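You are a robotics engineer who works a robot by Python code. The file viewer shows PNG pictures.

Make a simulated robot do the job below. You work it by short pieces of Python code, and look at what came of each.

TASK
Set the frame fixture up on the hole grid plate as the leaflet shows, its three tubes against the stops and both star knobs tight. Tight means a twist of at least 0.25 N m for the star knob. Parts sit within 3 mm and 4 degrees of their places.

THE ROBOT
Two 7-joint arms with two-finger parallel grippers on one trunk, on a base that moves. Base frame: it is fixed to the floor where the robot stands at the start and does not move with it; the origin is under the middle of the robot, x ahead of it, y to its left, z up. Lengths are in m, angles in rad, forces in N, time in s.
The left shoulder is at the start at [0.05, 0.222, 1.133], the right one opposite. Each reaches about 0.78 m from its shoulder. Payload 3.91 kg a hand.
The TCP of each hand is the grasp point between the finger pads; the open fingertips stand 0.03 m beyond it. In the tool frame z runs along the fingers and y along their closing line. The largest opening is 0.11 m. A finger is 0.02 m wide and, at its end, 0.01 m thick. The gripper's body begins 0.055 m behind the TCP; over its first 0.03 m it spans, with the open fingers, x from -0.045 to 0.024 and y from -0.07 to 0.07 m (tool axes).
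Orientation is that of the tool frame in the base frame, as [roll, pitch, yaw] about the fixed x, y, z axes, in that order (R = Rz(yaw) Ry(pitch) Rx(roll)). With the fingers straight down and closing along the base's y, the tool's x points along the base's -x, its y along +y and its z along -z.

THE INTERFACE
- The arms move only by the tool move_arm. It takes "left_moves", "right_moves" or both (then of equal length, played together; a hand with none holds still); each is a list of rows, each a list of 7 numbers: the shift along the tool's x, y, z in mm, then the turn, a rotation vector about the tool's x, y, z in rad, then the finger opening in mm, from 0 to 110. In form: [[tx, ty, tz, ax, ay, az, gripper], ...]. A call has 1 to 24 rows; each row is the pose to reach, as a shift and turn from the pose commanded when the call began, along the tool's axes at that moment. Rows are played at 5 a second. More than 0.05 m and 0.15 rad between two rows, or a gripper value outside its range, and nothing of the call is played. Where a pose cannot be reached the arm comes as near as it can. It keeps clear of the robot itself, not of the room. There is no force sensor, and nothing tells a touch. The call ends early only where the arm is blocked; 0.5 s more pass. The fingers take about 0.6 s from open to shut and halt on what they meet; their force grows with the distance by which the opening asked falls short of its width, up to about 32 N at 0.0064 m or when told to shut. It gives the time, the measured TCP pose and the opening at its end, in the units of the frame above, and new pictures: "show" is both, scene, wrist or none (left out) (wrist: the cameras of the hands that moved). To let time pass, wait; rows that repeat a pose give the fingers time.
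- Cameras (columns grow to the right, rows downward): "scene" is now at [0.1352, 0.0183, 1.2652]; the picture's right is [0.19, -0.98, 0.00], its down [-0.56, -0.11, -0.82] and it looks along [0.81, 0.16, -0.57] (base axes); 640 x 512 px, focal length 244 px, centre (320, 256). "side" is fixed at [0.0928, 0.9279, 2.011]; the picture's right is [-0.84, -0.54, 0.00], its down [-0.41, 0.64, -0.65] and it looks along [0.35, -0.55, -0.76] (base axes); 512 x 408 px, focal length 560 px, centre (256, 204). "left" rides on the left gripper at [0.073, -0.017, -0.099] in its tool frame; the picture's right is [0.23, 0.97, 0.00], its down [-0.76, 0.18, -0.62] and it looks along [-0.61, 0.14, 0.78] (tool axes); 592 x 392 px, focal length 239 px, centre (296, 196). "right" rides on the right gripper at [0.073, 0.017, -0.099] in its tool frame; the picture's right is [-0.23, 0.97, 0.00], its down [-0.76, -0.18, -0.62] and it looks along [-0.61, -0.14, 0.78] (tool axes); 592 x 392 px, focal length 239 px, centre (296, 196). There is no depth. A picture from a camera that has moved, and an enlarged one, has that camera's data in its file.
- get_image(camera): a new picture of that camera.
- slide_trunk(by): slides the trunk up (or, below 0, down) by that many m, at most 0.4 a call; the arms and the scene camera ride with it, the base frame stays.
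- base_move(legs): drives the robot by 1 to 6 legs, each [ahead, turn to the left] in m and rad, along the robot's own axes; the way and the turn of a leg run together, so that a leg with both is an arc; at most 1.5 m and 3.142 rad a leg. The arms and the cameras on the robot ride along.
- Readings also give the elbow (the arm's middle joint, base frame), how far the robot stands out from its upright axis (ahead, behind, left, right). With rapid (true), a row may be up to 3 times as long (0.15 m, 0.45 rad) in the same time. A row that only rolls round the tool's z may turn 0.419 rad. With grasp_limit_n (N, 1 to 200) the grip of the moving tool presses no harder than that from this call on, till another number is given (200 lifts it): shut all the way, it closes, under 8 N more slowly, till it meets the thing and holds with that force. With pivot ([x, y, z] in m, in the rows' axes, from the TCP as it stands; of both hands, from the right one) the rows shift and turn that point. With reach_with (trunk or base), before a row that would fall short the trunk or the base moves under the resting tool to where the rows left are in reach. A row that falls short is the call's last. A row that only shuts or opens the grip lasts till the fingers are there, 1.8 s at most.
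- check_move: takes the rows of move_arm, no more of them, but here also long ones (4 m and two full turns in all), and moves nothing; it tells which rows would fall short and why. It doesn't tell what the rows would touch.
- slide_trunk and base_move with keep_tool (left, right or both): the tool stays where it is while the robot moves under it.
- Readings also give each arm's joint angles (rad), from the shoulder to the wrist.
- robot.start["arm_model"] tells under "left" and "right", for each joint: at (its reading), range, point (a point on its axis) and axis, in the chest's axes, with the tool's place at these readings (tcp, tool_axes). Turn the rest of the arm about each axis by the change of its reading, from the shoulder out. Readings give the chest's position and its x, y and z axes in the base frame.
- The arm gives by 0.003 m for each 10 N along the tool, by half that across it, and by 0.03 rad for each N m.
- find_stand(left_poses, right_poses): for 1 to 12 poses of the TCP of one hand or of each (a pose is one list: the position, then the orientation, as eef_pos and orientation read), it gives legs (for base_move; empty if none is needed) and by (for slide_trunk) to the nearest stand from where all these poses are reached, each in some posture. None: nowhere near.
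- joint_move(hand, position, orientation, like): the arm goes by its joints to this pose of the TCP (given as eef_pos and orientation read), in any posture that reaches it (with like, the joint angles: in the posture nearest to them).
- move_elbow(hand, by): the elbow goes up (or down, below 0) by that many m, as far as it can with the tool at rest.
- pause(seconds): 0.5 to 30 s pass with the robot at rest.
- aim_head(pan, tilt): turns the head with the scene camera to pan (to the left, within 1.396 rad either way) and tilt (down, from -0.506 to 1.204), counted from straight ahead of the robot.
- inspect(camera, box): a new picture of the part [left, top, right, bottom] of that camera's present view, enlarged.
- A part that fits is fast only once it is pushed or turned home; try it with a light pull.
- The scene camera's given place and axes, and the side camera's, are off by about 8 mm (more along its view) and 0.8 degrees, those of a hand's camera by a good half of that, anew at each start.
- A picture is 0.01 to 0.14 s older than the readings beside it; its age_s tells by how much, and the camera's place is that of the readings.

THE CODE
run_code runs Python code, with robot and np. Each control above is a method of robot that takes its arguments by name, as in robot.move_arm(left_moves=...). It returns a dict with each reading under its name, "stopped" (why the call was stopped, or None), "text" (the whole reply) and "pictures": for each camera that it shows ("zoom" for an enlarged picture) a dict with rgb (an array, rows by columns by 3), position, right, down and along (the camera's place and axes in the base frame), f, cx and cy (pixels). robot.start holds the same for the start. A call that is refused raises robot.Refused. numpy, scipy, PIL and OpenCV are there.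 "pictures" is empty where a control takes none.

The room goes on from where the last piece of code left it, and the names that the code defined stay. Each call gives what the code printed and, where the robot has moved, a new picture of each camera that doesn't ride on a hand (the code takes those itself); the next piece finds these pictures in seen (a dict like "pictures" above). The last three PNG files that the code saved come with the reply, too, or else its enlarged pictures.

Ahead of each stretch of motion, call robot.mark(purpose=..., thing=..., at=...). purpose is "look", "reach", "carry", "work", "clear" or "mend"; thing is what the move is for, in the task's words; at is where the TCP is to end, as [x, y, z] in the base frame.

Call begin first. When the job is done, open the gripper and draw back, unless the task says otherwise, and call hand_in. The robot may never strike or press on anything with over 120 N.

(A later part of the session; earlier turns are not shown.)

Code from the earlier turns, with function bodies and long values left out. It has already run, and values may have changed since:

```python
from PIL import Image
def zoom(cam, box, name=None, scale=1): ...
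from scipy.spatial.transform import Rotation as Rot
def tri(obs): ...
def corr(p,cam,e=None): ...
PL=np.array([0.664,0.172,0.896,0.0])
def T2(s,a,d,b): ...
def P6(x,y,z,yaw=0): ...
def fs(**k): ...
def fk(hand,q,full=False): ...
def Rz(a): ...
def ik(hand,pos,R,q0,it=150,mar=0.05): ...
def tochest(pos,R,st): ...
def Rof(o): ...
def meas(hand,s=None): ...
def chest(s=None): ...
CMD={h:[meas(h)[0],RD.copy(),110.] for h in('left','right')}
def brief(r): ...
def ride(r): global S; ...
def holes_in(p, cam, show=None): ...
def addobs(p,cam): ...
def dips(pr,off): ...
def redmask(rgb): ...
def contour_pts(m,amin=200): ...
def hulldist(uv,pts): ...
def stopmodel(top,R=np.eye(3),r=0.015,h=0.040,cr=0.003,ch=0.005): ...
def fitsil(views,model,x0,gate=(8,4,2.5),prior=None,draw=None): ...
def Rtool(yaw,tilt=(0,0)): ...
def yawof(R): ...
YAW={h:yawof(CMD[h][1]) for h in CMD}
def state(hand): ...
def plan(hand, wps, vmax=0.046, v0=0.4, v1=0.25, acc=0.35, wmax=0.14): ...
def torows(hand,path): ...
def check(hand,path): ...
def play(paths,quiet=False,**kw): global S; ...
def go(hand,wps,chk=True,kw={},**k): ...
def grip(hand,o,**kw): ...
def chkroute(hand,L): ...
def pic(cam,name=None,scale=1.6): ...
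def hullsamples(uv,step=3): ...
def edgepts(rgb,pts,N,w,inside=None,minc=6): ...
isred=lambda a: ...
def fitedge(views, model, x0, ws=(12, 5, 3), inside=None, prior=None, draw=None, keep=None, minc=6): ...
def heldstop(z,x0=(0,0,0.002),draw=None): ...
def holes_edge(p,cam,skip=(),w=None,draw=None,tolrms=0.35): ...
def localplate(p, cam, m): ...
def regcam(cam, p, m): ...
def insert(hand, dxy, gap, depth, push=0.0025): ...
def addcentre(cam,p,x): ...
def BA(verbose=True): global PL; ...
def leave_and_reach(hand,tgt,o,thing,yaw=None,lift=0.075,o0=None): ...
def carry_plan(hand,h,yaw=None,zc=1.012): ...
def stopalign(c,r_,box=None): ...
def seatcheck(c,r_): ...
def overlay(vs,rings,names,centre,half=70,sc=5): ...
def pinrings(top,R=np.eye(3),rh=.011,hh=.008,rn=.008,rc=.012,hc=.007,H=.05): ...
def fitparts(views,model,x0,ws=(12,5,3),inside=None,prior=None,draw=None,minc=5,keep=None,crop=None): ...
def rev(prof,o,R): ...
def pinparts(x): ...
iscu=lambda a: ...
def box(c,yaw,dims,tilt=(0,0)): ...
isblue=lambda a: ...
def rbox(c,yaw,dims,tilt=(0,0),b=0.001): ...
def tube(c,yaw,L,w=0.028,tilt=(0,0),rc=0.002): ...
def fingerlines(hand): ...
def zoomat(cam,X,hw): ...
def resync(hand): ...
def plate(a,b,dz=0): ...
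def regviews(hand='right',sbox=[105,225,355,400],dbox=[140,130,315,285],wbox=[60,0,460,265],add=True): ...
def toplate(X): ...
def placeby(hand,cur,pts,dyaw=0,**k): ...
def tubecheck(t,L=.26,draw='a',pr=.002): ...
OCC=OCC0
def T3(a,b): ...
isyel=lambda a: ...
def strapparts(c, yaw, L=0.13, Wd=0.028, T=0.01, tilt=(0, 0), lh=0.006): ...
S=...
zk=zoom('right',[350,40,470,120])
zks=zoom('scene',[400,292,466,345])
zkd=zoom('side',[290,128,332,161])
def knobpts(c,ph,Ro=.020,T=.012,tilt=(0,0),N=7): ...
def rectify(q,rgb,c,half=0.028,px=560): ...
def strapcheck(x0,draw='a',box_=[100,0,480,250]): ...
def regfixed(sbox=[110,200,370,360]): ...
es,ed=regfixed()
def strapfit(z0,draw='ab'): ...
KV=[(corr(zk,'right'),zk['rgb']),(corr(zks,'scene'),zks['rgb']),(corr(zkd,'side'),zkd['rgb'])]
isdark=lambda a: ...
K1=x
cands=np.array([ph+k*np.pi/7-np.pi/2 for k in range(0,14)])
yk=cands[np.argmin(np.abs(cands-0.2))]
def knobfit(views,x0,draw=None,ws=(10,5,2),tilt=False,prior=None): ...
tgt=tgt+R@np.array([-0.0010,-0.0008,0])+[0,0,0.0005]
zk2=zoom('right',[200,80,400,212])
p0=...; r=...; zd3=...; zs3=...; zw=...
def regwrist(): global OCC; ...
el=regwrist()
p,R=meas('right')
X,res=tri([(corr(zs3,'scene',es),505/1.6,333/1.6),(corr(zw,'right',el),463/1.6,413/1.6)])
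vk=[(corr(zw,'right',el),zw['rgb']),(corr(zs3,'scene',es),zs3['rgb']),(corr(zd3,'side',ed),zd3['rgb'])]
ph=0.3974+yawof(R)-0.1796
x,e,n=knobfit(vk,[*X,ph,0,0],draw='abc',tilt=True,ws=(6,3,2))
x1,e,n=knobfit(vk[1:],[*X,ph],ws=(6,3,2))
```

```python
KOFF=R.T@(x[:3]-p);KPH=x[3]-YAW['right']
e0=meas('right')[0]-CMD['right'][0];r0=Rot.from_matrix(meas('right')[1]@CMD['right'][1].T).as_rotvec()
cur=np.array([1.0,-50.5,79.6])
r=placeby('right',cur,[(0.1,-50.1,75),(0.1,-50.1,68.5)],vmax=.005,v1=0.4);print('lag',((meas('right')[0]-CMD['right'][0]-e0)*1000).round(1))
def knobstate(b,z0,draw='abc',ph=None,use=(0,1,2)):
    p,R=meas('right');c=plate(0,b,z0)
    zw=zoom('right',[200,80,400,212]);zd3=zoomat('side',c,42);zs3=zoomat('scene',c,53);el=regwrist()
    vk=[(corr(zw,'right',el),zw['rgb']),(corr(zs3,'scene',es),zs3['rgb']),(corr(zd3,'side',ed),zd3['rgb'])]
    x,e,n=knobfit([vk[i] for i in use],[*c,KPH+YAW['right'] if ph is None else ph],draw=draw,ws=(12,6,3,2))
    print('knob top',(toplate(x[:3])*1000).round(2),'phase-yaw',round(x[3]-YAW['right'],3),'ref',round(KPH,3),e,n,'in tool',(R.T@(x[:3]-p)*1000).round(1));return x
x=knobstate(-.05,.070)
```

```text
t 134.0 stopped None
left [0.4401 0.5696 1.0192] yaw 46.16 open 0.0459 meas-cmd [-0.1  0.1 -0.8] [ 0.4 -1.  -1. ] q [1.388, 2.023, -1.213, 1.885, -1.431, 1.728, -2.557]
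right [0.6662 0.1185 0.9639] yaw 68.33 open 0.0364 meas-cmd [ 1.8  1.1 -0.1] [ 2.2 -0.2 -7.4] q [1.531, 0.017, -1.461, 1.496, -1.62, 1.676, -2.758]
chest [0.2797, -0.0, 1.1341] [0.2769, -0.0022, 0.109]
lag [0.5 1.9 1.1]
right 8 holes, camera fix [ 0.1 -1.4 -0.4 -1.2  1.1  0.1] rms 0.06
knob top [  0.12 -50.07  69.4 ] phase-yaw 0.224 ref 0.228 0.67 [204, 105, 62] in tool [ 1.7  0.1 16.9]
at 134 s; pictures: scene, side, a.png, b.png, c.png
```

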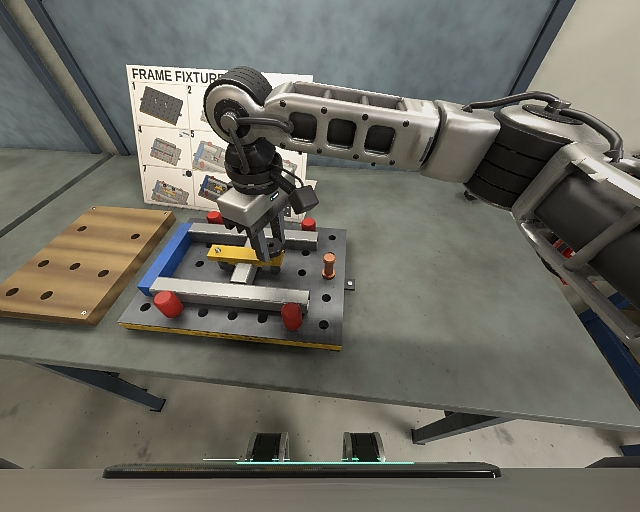

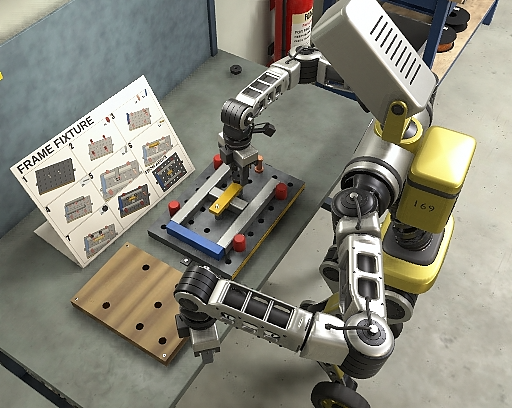

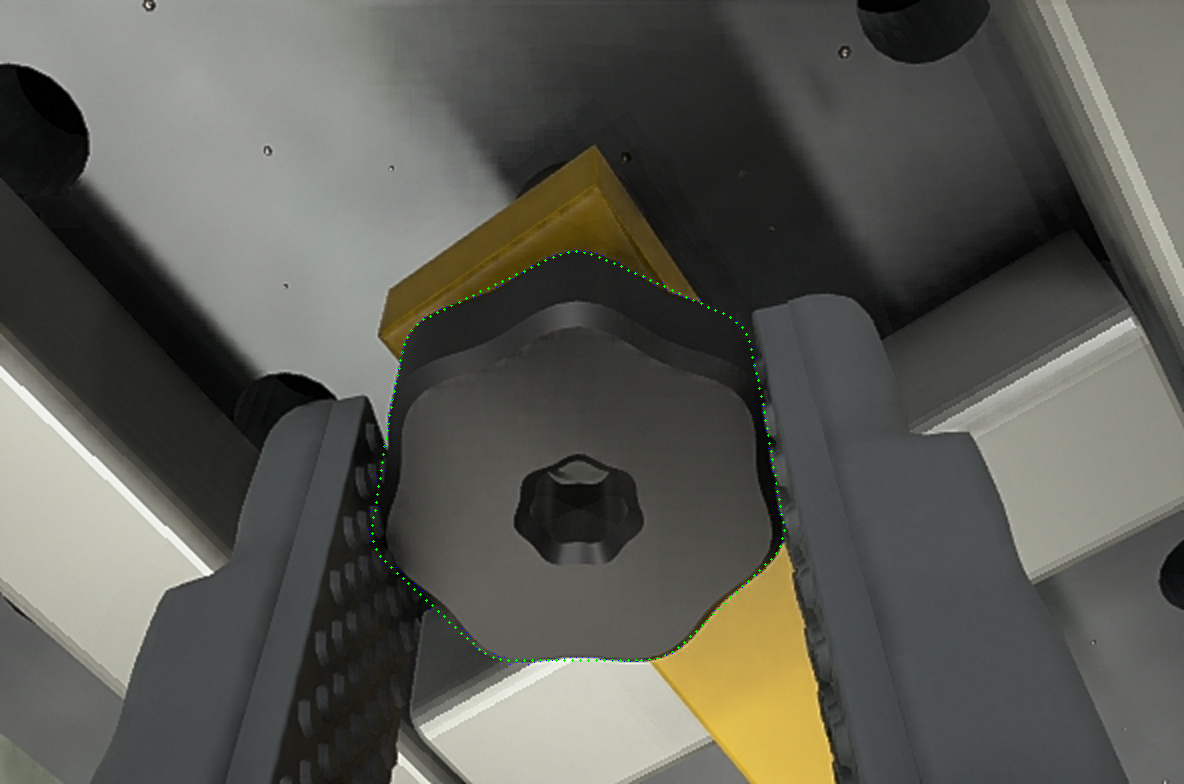

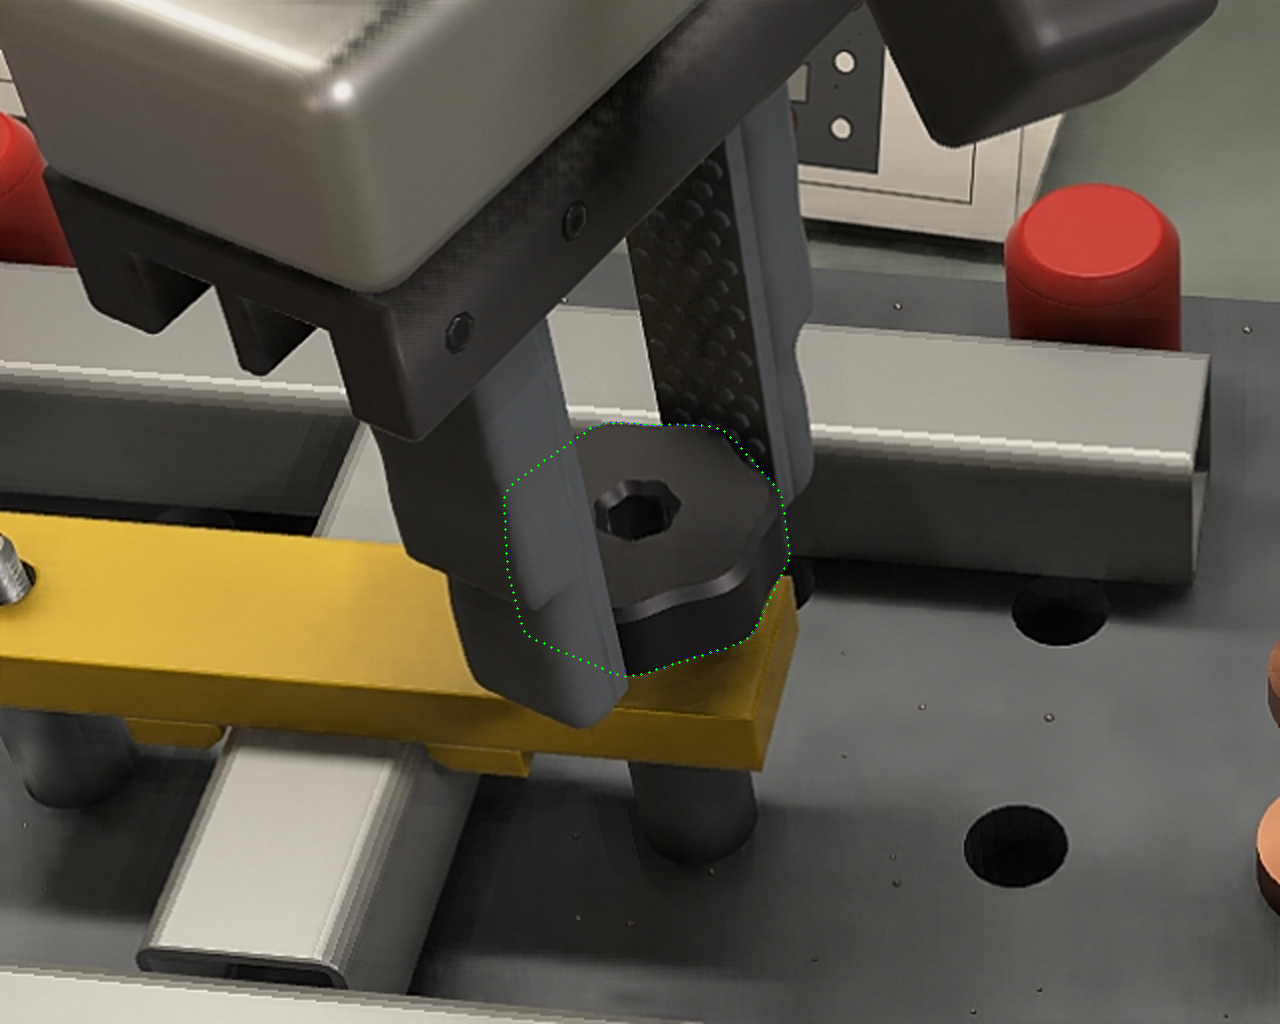

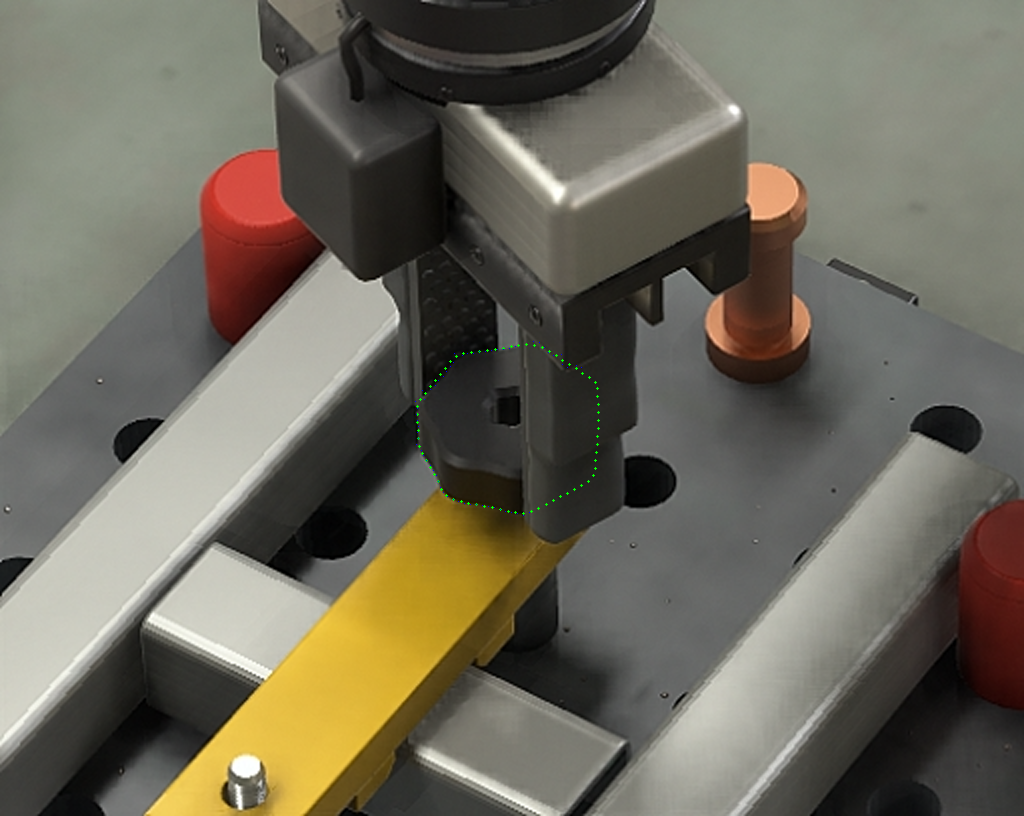

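```python
def roll(hand,ang,dz=0.0,o=None,wmax=0.4,w0=0.15,w1=0.15,acc=0.12,quiet=True,**kw):
    # ang>0: clockwise seen from above; dz>0: down (mm)
    global S
    n=1
    while True:
        st=np.minimum(np.minimum(w0+acc*np.arange(n),w1+acc*np.arange(n)[::-1]),wmax)
        if st.sum()>=abs(ang):break
        n+=1
    f=np.cumsum(st)/st.sum();oo=CMD[hand][2] if o is None else o
    rows=[[0,0,float(dz*t),0,0,float(ang*t),float(oo)] for t in f]
    r=robot.move_arm(**{hand+'_moves':rows},**kw);S=r
    p,R,_=CMD[hand];CMD[hand]=[p+R@[0,0,dz/1000],R@Rz(ang),oo];YAW[hand]-=ang
    p,R=meas(hand)
    print('rolled',round(ang,3),'rows',n,'stopped',r['stopped'],'open',r[hand+'_opening'],'lag mm',((p-CMD[hand][0])*1000).round(1),'mrad',(Rot.from_matrix(R@CMD[hand][1].T).as_rotvec()*1000).round(1),'q7',r[hand+'_joint angles'][6],'z',p[2])
    return r
robot.mark(purpose='work',thing='star knob',at=[float(v) for v in plate(0,-0.05,0.081)])
STK=6*2*np.pi/7
try:
    r=roll('right',STK,dz=1.8,grasp_limit_n=20)
    x=knobstate(-.05,.068)
except robot.Refused as ex: print('refused',ex)
```

```text
rolled 5.386 rows 16 stopped None open 0.0364 lag mm [1.1 0.2 1.4] mrad [ 0.  -1.9 -9. ] q7 2.623 z 0.9636
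right 3 holes, camera fix [ 0.5 -1.  -0.3  0.   1.2 -1.4] rms 0.03
knob top [  0.07 -49.86  68.41] phase-yaw 0.223 ref 0.228 0.61 [217, 82, 91] in tool [ 0.3  0.3 17.6]
at 138 s; pictures: scene, side, a.png, b.png, c.png
```

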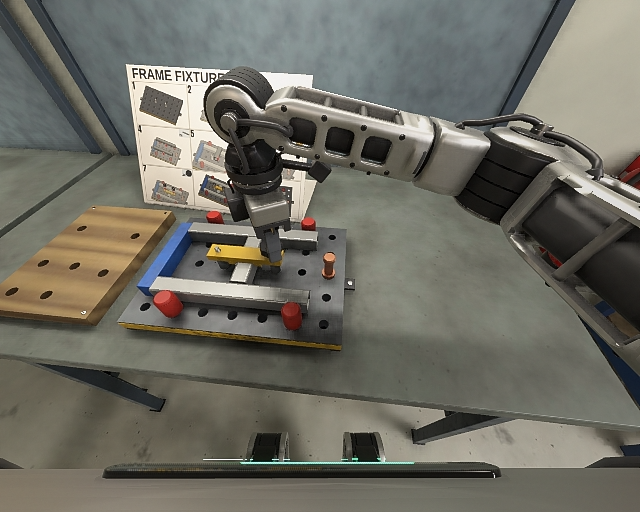

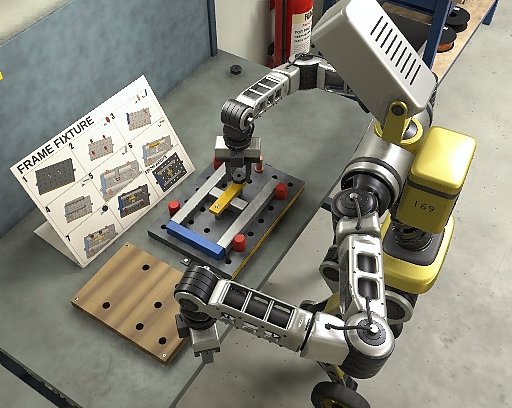

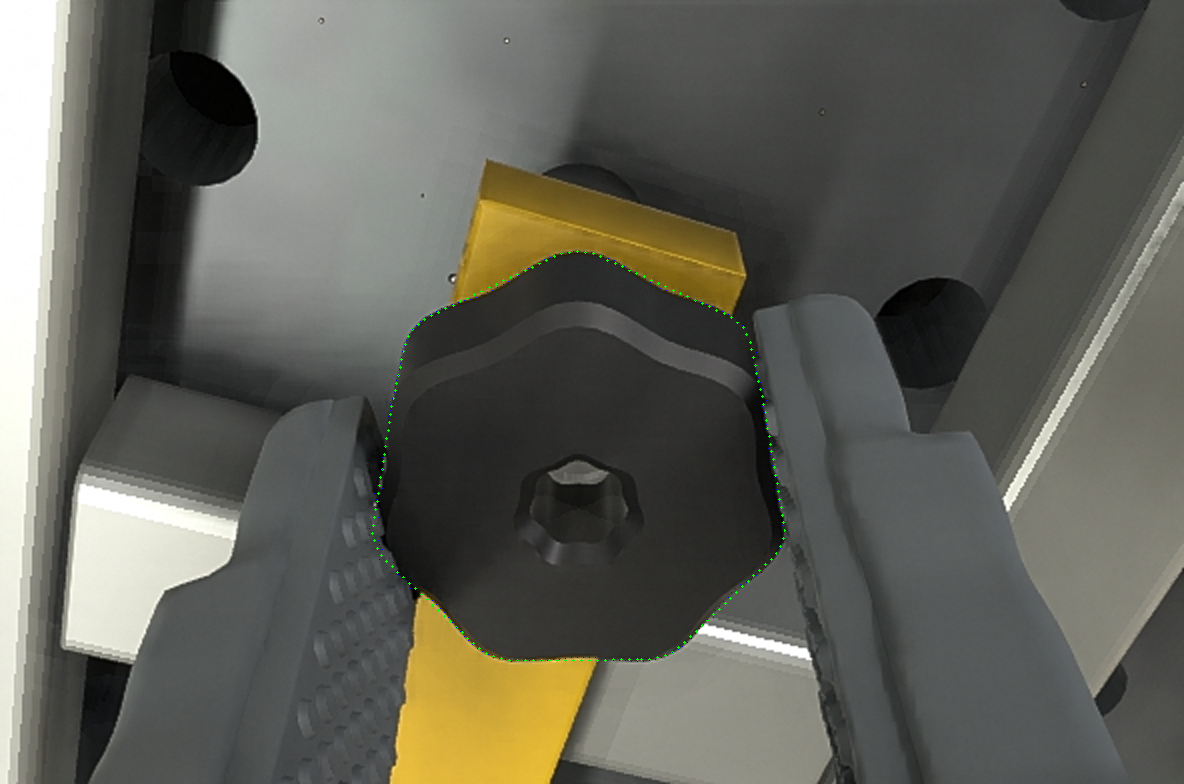

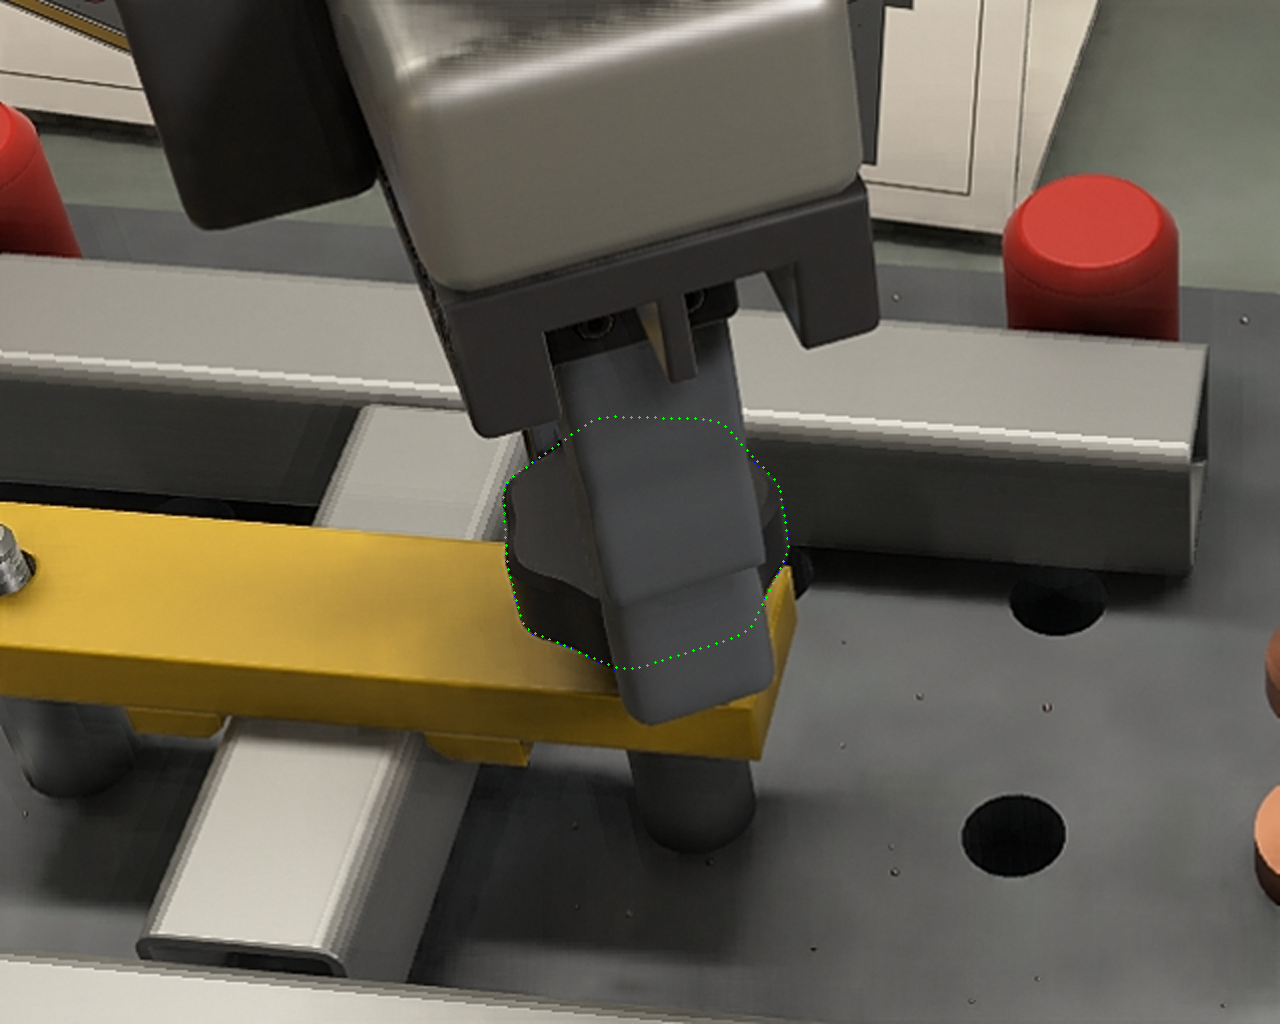

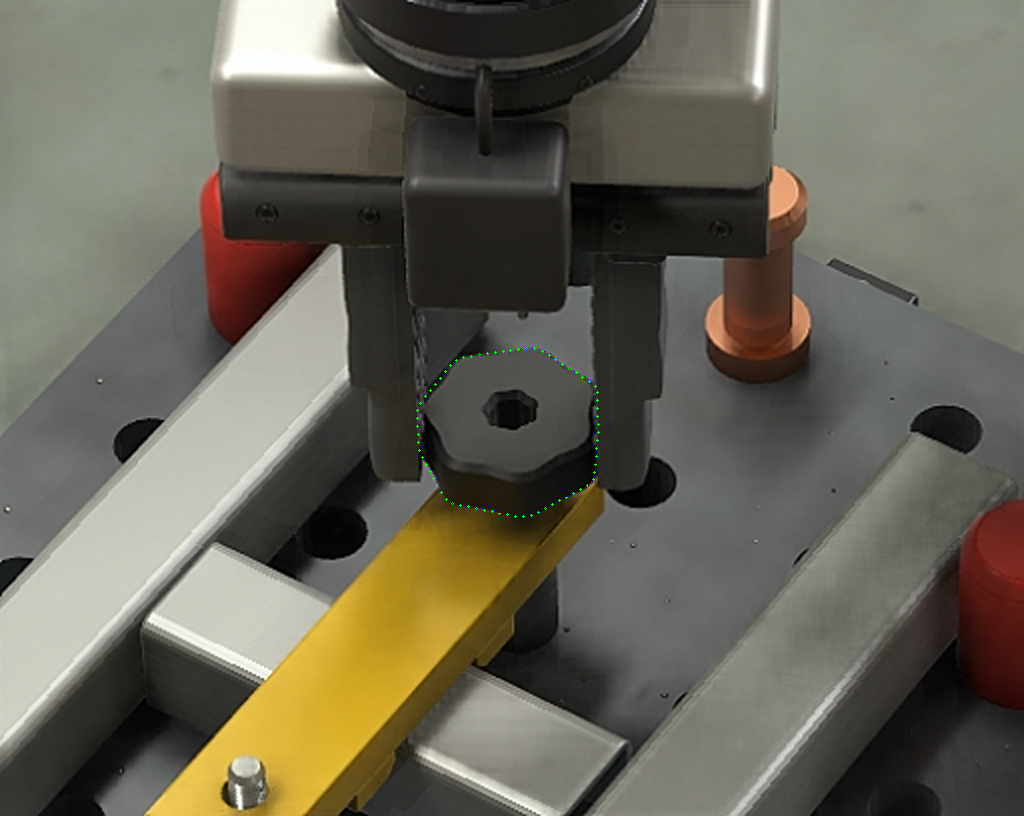

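```python
def rollrows(ang,dz,o,wmax=0.41,w0=0.15,w1=0.15,acc=0.13):
    n=1
    while True:
        st=np.minimum(np.minimum(w0+acc*np.arange(n),w1+acc*np.arange(n)[::-1]),wmax)
        if st.sum()>=abs(ang):break
        n+=1
    return [[0,0,float(dz*t),0,0,float(ang*t),float(o)] for t in np.cumsum(st)/st.sum()]
def griproll(hand,o,ang,dz=0.0,say=True,kw={},**k):
    global S
    rows=([[0,0,0,0,0,0,float(o)]] if o!=CMD[hand][2] else [])+rollrows(ang,dz,o,**k)
    r=robot.move_arm(**{hand+'_moves':rows},**kw);S=r
    p,R,_=CMD[hand];CMD[hand]=[p+R@[0,0,dz/1000],R@Rz(ang),o];YAW[hand]-=ang
    p,R=meas(hand)
    if say or r['stopped']:print('rolled',round(ang,3),'stopped',r['stopped'],'open',r[hand+'_opening'],'lag mm',((p-CMD[hand][0])*1000).round(1),'mrad',(Rot.from_matrix(R@CMD[hand][1].T).as_rotvec()*1000).round(1),'q7',r[hand+'_joint angles'][6],'z',p[2])
    return r
zk_=toplate(x[:3])[2]
for i in range(3):
    r=griproll('right',52,-STK,dz=-0.8 if i==0 else 0,w0=.25,w1=.2,acc=.16)
    if r['stopped']:break
    x=knobstate(-.05,zk_,draw=None)
    r=griproll('right',0,STK,dz=1.07)
    if r['stopped']:break
    x=knobstate(-.05,zk_-.001,draw='abc');zn=toplate(x[:3])[2]
    if zn>zk_-0.0005 or abs(x[3]-YAW['right']-KPH)>0.08:break
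    zk_=zn
```

```text
rolled -5.386 stopped None open 0.0524 lag mm [ 1.1  0.2 -1.2] mrad [ 4.  -0.9  2.6] q7 -2.761 z 0.9618
right 6 holes, camera fix [-1.  -0.8 -1.2 -2.6 -0.5 -0.4] rms 0.06
knob top [ -0.05 -50.06  68.35] phase-yaw 0.22 ref 0.228 0.53 [203, 106, 68] in tool [ 0.7 -0.  15.9]
rolled 5.386 stopped None open 0.0364 lag mm [0.4 0.1 0.8] mrad [-3.4 -3.9 -7. ] q7 2.623 z 0.9627
knob top [  0.02 -48.66  68.6 ] phase-yaw 0.228 ref 0.228 0.97 [216, 79, 88] in tool [-0.6 -0.9 16.5]
at 146 s; pictures: scene, side, a.png, b.png, c.png
```

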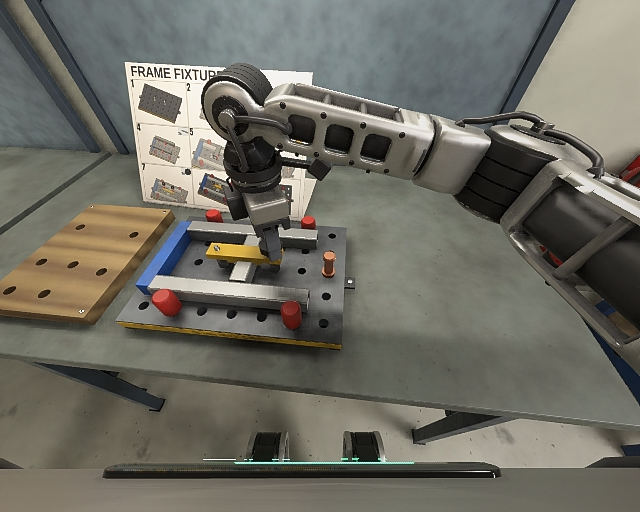

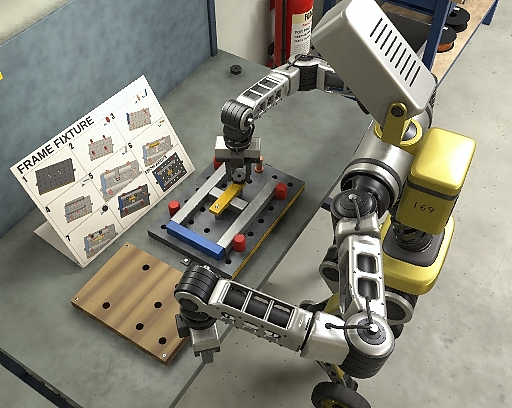

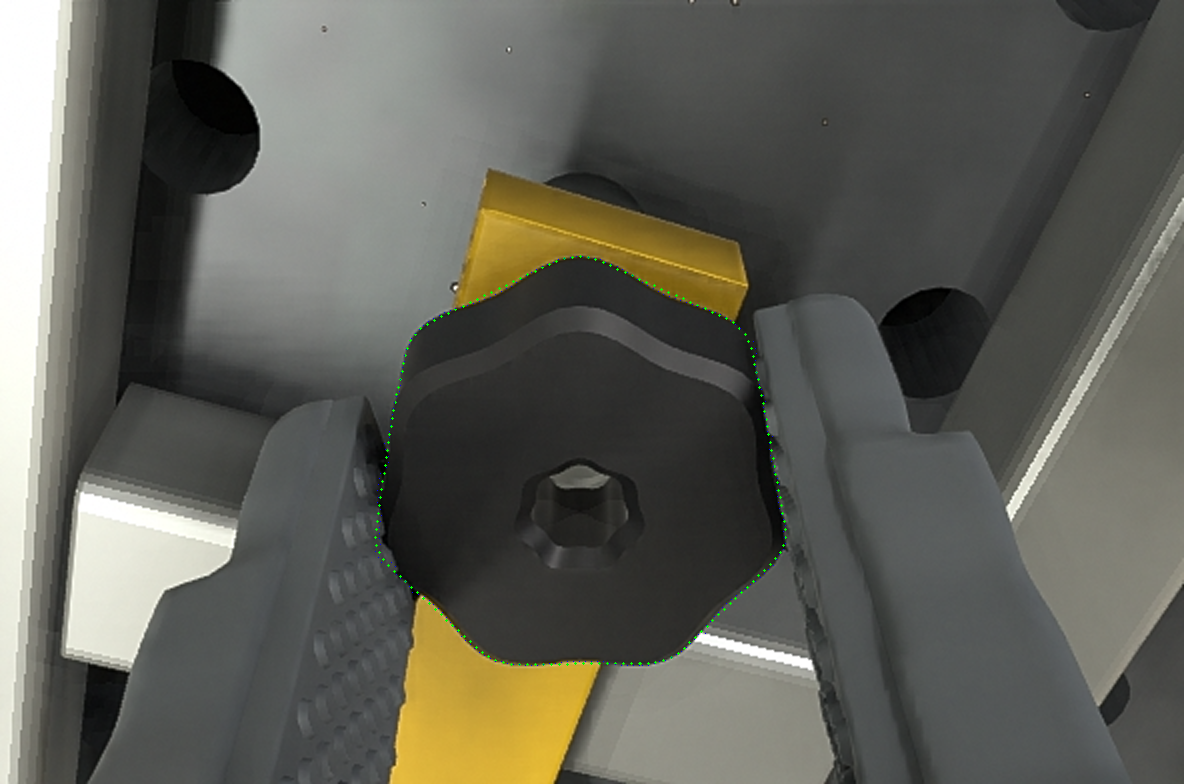

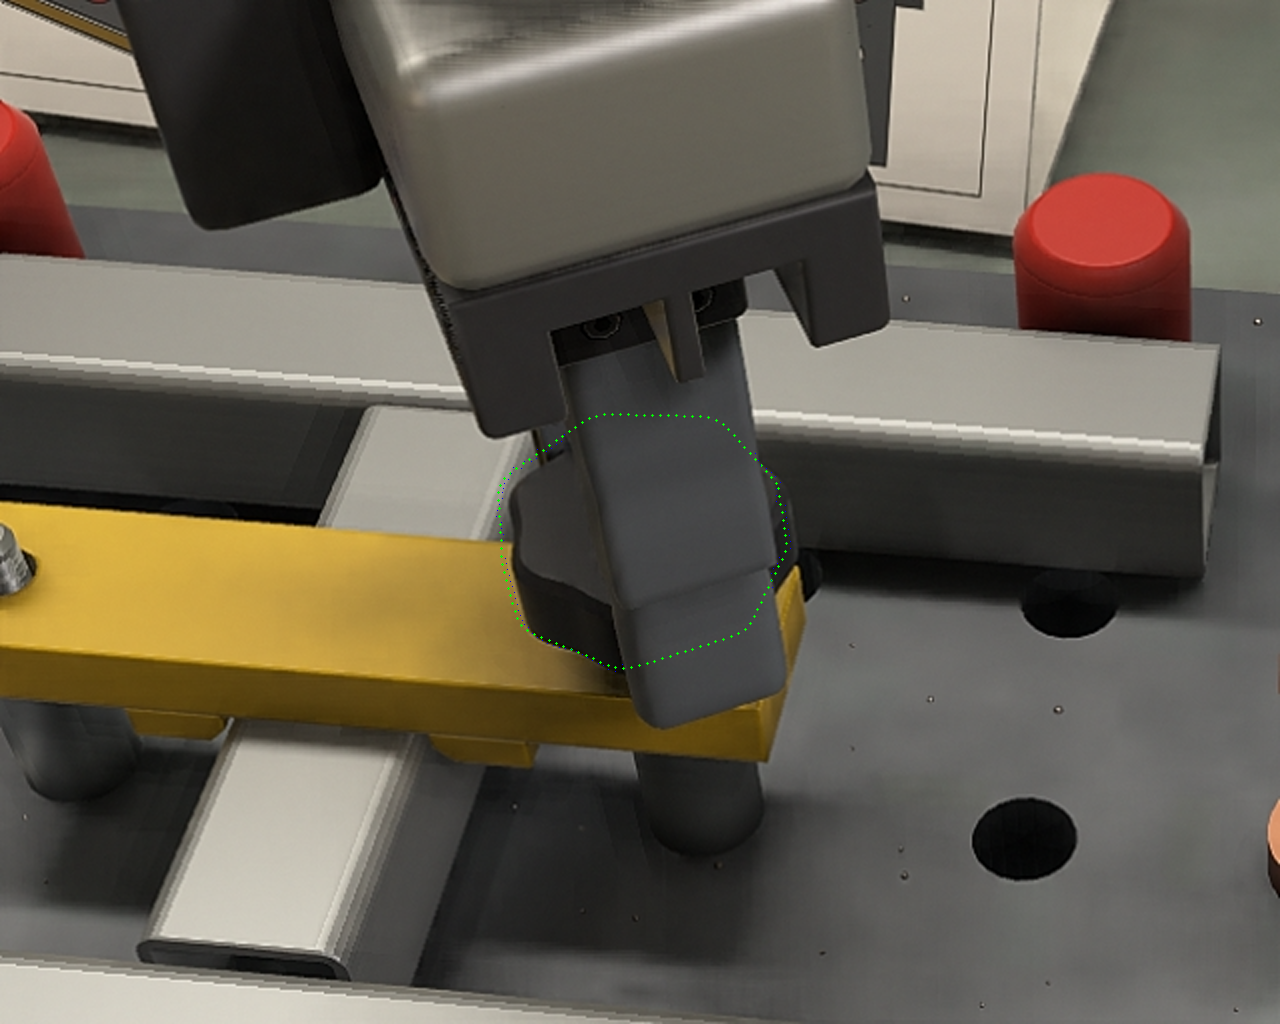

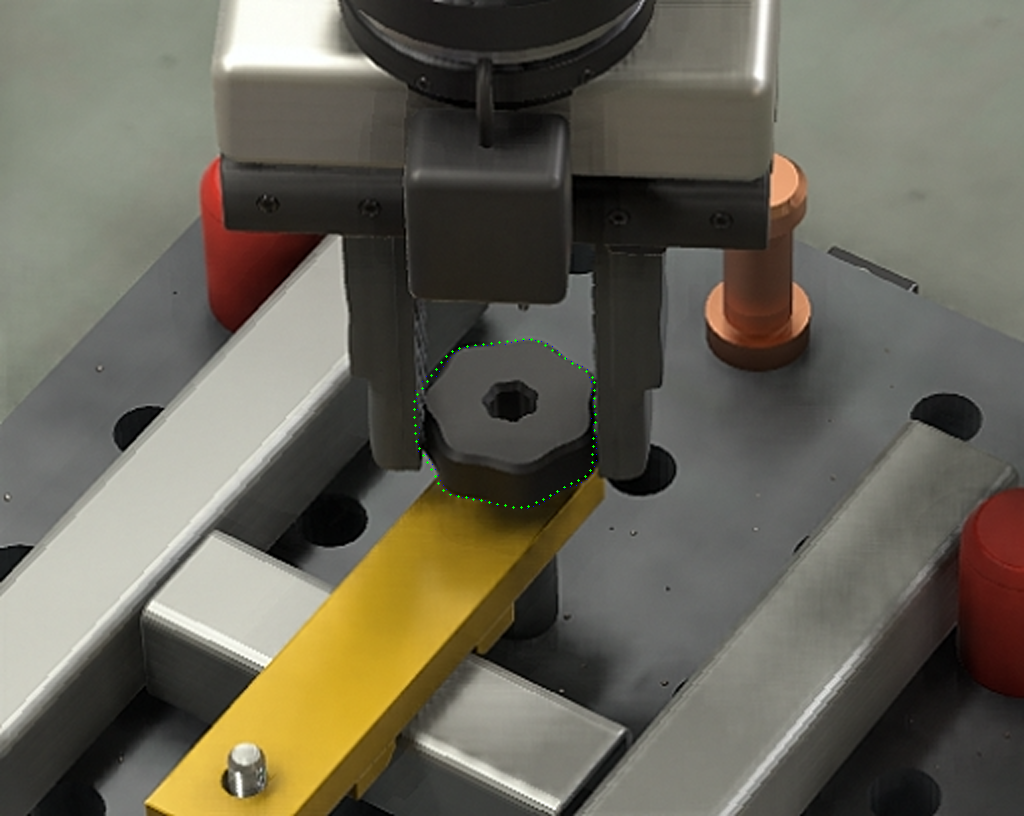

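```python
SBOX=[110,200,370,360]
def knobz(b,z0,ph=None,draw=None,scene=True,say=True):
    c=plate(0.0001,b,z0);zd3=zoomat('side',plate(0,b,.066),42);vk=[(corr(zd3,'side',ed),zd3['rgb'])]
    if scene:
        zs2=zoom('scene',SBOX);ms=holes_edge(zs2,'scene')
        if len(ms)>=4:
            import io,contextlib
            with contextlib.redirect_stdout(io.StringIO()): es=regcam('scene',zs2,ms)
            zs3=zoomat('scene',c,53);vk.append((corr(zs3,'scene',es),zs3['rgb']))
    ph=KPH+YAW['right'] if ph is None else ph
    x,e,n=fitedge(vk,lambda x:knobpts([c[0],c[1],x[0]],x[1],K1[4],K1[5]),[c[2],ph],ws=(5,3,2),minc=4,draw=draw)
    zw=zoom('right',[200,80,400,212]);p,R=meas('right')
    xw,ew,nw=knobfit([(corr(zw,'right'),zw['rgb'])],[*(p+R@[0,0,.0165]),ph],ws=(12,6,3,2))
    zz=(x[0]-PL[2])*1000
    if say:print('knob top mm',round(zz,2),'phase',round(x[1]-ph,3),e,n,'| in hand',(R.T@(xw[:3]-p)*1000).round(1),'slip',round(xw[3]-yawof(R)-KPH-2*np.pi*np.round((YAW['right']-yawof(R))/2/np.pi),3),ew)
    return zz,x[1],xw
knobz(-.05,.0673,draw='ab');
```

```text
knob top mm 67.23 phase -0.017 0.54 [91, 83] | in hand [-0.5 -0.9 16.3] slip -0.003 0.58
at 146 s; pictures: a.png, b.png
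```

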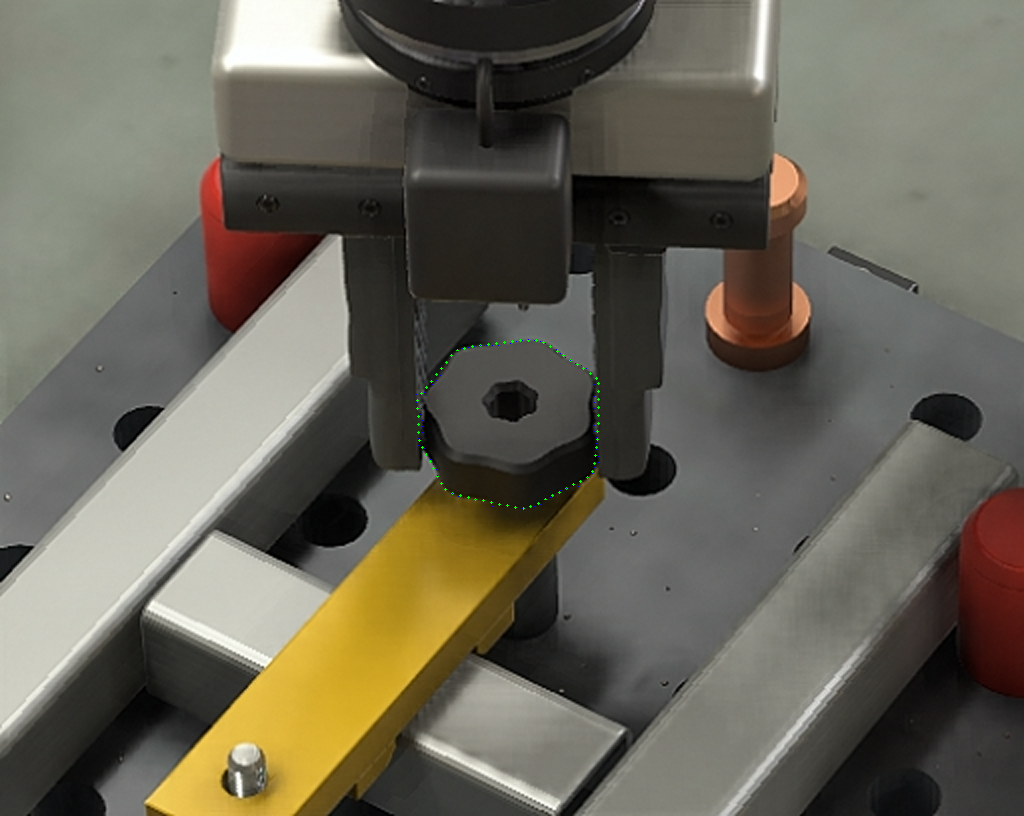

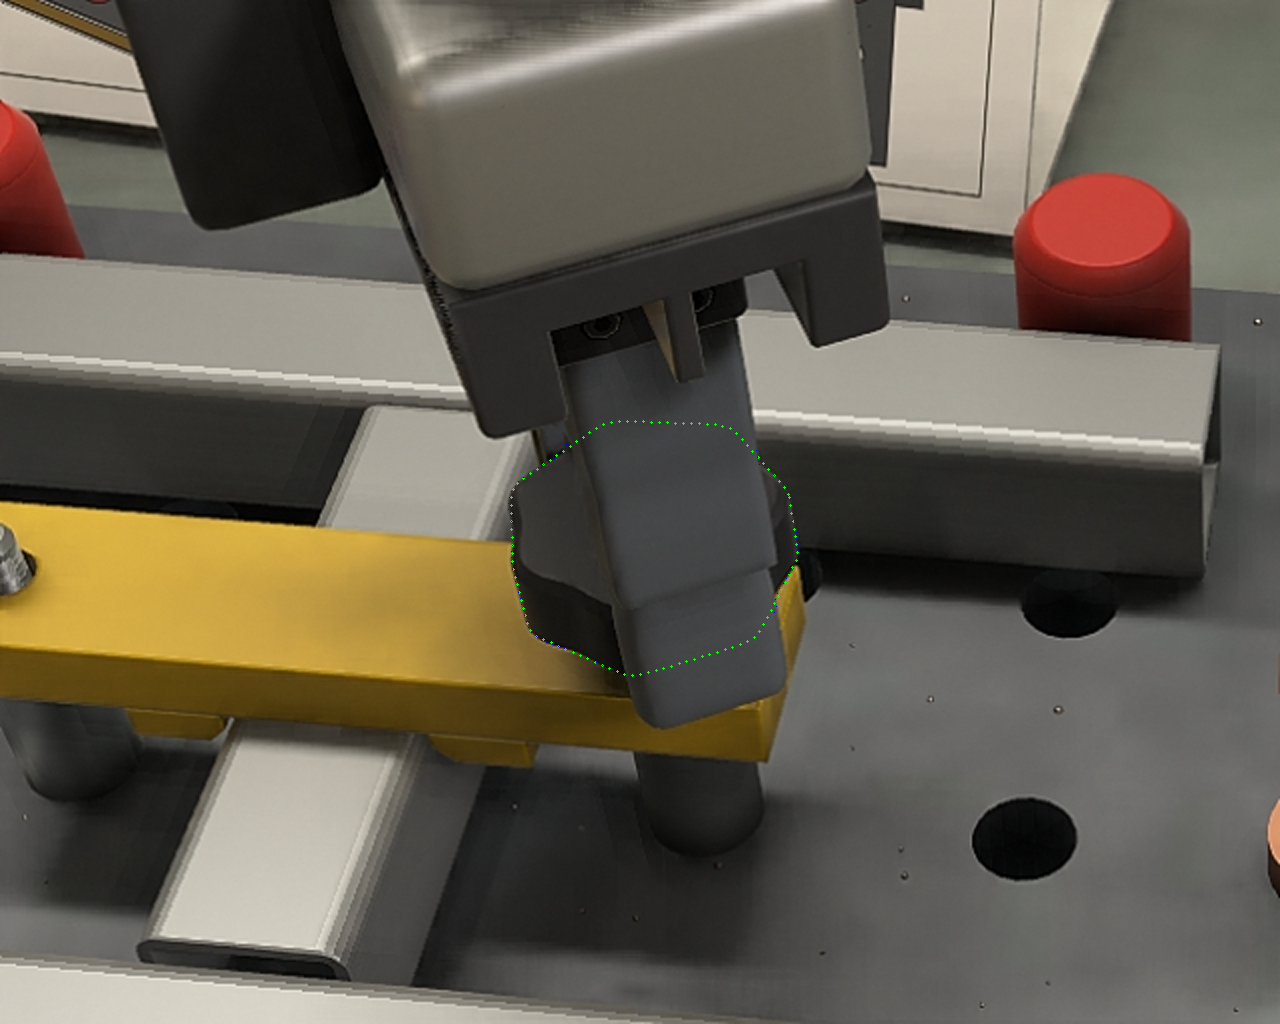

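```python
zk_=67.23
for i in range(2):
    r=griproll('right',52,-STK,w0=.25,w1=.2,acc=.16,say=False)
    if r['stopped']:break
    r=griproll('right',0,STK,dz=1.07)
    if r['stopped']:break
    zn,ph,xw=knobz(-.05,(zk_-1.07)/1000,draw='ab')
    if zn>zk_-0.6:break
    zk_=zn
```

```text
rolled 5.386 stopped None open 0.0363 lag mm [ 1.6 -1.2 -1.1] mrad [-2.8 -1.  -3. ] q7 2.618 z 0.9597
knob top mm 66.06 phase -0.013 0.52 [88, 83] | in hand [-1.4 -0.6 16.1] slip -0.009 0.59
rolled 5.386 stopped None open 0.0367 lag mm [ 1.2 -0.2  0.3] mrad [-0.2  0.5 -6. ] q7 2.623 z 0.9601
knob top mm 65.06 phase -0.011 0.57 [89, 83] | in hand [-1.2 -0.9 16.9] slip -0.005 0.57
at 163 s; pictures: scene, side, a.png, b.png
```

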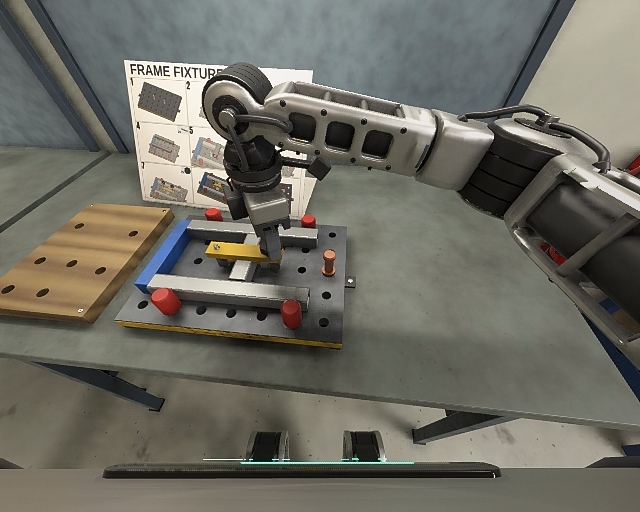

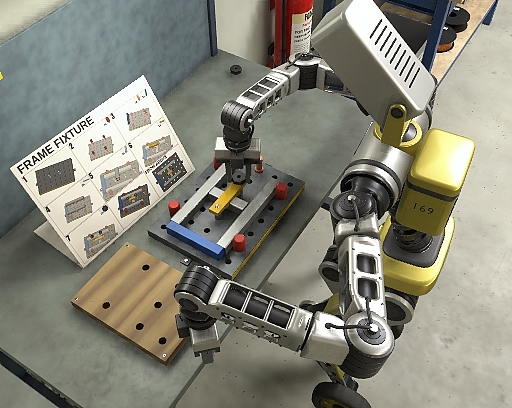

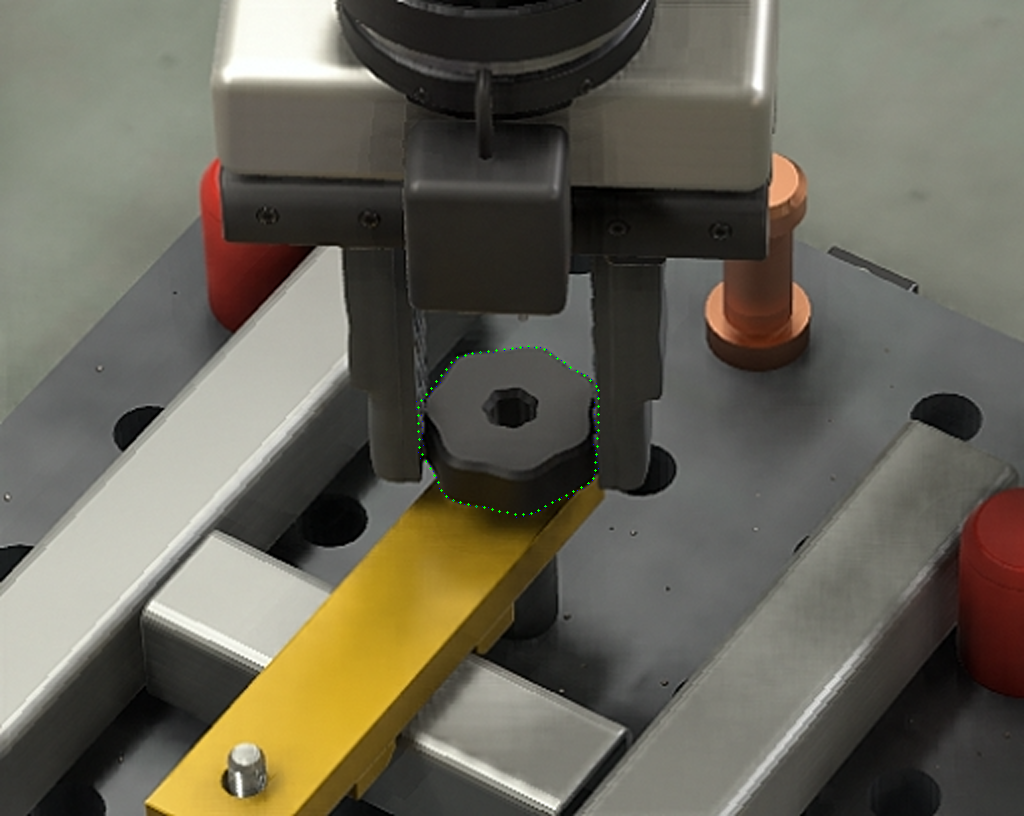

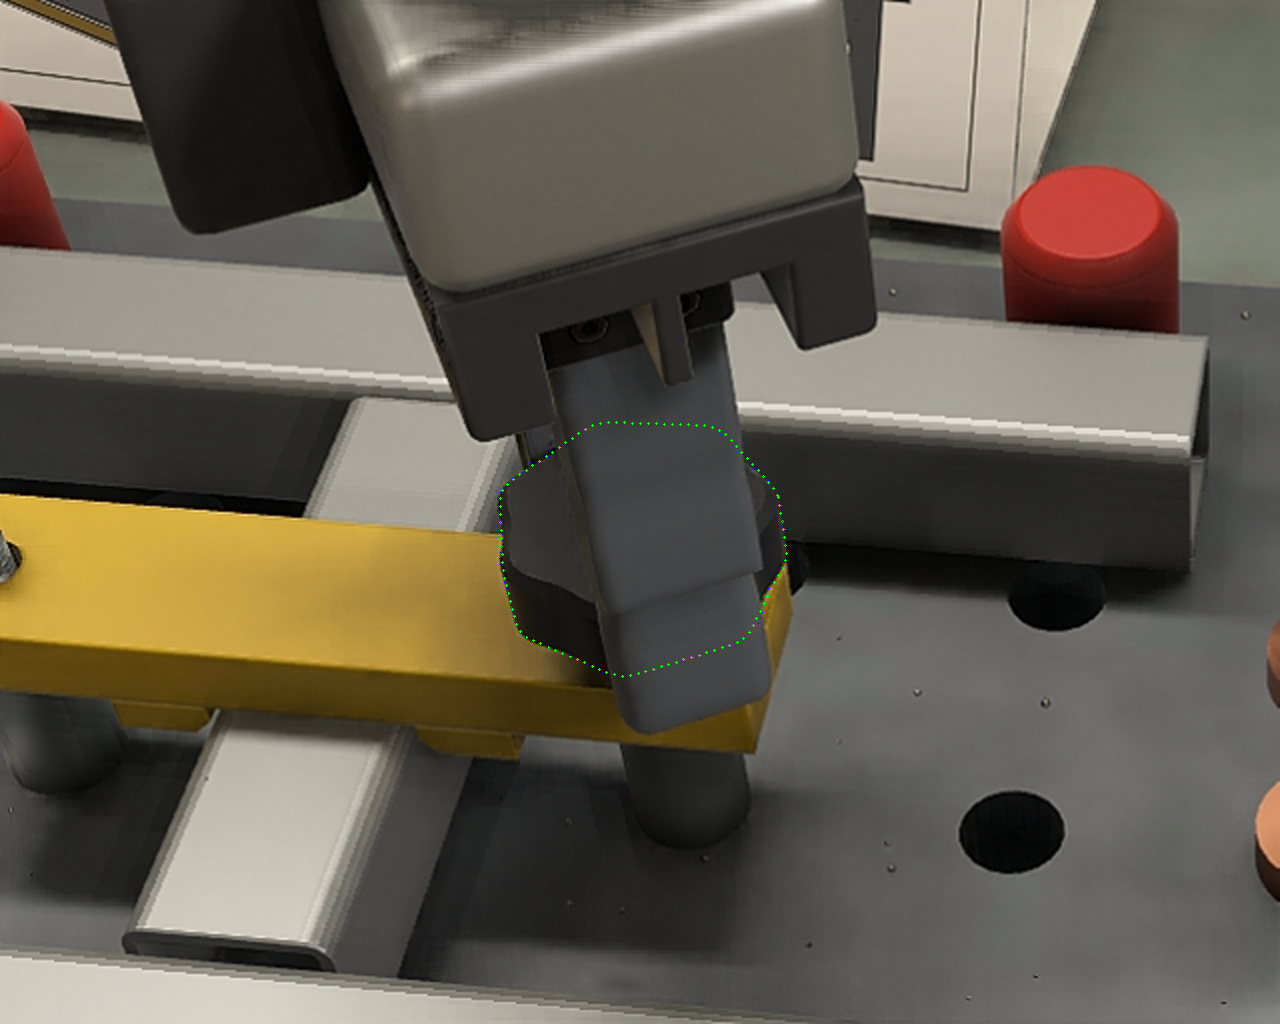

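```python
def yawlag(): return Rot.from_matrix(meas('right')[1]@CMD['right'][1].T).as_rotvec()[2]*1000
def handslip():
    zw=zoom('right',[200,80,400,212]);p,R=meas('right');ph=KPH+yawof(R)
    res=[knobfit([(corr(zw,'right'),zw['rgb'])],[*(p+R@[-.001,-.0008,.0165]),ph+d],ws=(12,6,3,2)) for d in(0,.3,.6)]
    xw,ew,nw=min(res,key=lambda t:t[1]);s=(xw[3]-ph+0.2)%(2*np.pi/7)-0.2;return s,ew
r=griproll('right',52,-STK,w0=.25,w1=.2,acc=.16,say=False)
r=griproll('right',0,3.4,dz=0.68);tot=3.4
s,ew=handslip();print('slip',round(s,3),ew)
while not r['stopped'] and yawlag()<8 and abs(s)<0.06 and tot<5.5:
    r=griproll('right',0,0.44,dz=0.09,w0=.22,w1=.22);tot+=0.44
    s,ew=handslip();print('total',round(tot,2),'slip',round(s,3),ew)
zn,ph,xw=knobz(-.05,.0642,ph=KPH+YAW['right']+s,draw='ab')
zoom('right',[200,80,400,212],'c.png',1.6);
```

```text
rolled 3.4 stopped None open 0.0365 lag mm [ 0.9  0.8 -1.6] mrad [ 1.8  0.7 -3.6] q7 0.637 z 0.9575
slip -0.009 0.73
rolled 0.44 stopped None open 0.0365 lag mm [ 1.1  0.7 -1.5] mrad [ 3.3 -0.5  1.4] q7 1.072 z 0.9575
total 3.84 slip -0.005 0.69
rolled 0.44 stopped None open 0.0365 lag mm [ 1.1  0.5 -1.4] mrad [ 2.  -4.9  3.4] q7 1.511 z 0.9575
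total 4.28 slip -0.001 0.66
rolled 0.44 stopped None open 0.0366 lag mm [ 0.6  0.4 -1.4] mrad [-0.8 -3.9  5.4] q7 1.951 z 0.9574
total 4.72 slip 0.016 0.68
rolled 0.44 stopped None open 0.0366 lag mm [ 0.4  0.7 -1.3] mrad [-3.1 -3.9  8.4] q7 2.386 z 0.9574
total 5.16 slip 0.036 0.66
knob top mm 64.13 phase 0.027 0.58 [80, 66] | in hand [ 1.2  0.1 16.2] slip 0.035 0.68
at 173 s; pictures: scene, side, a.png, b.png, c.png
```

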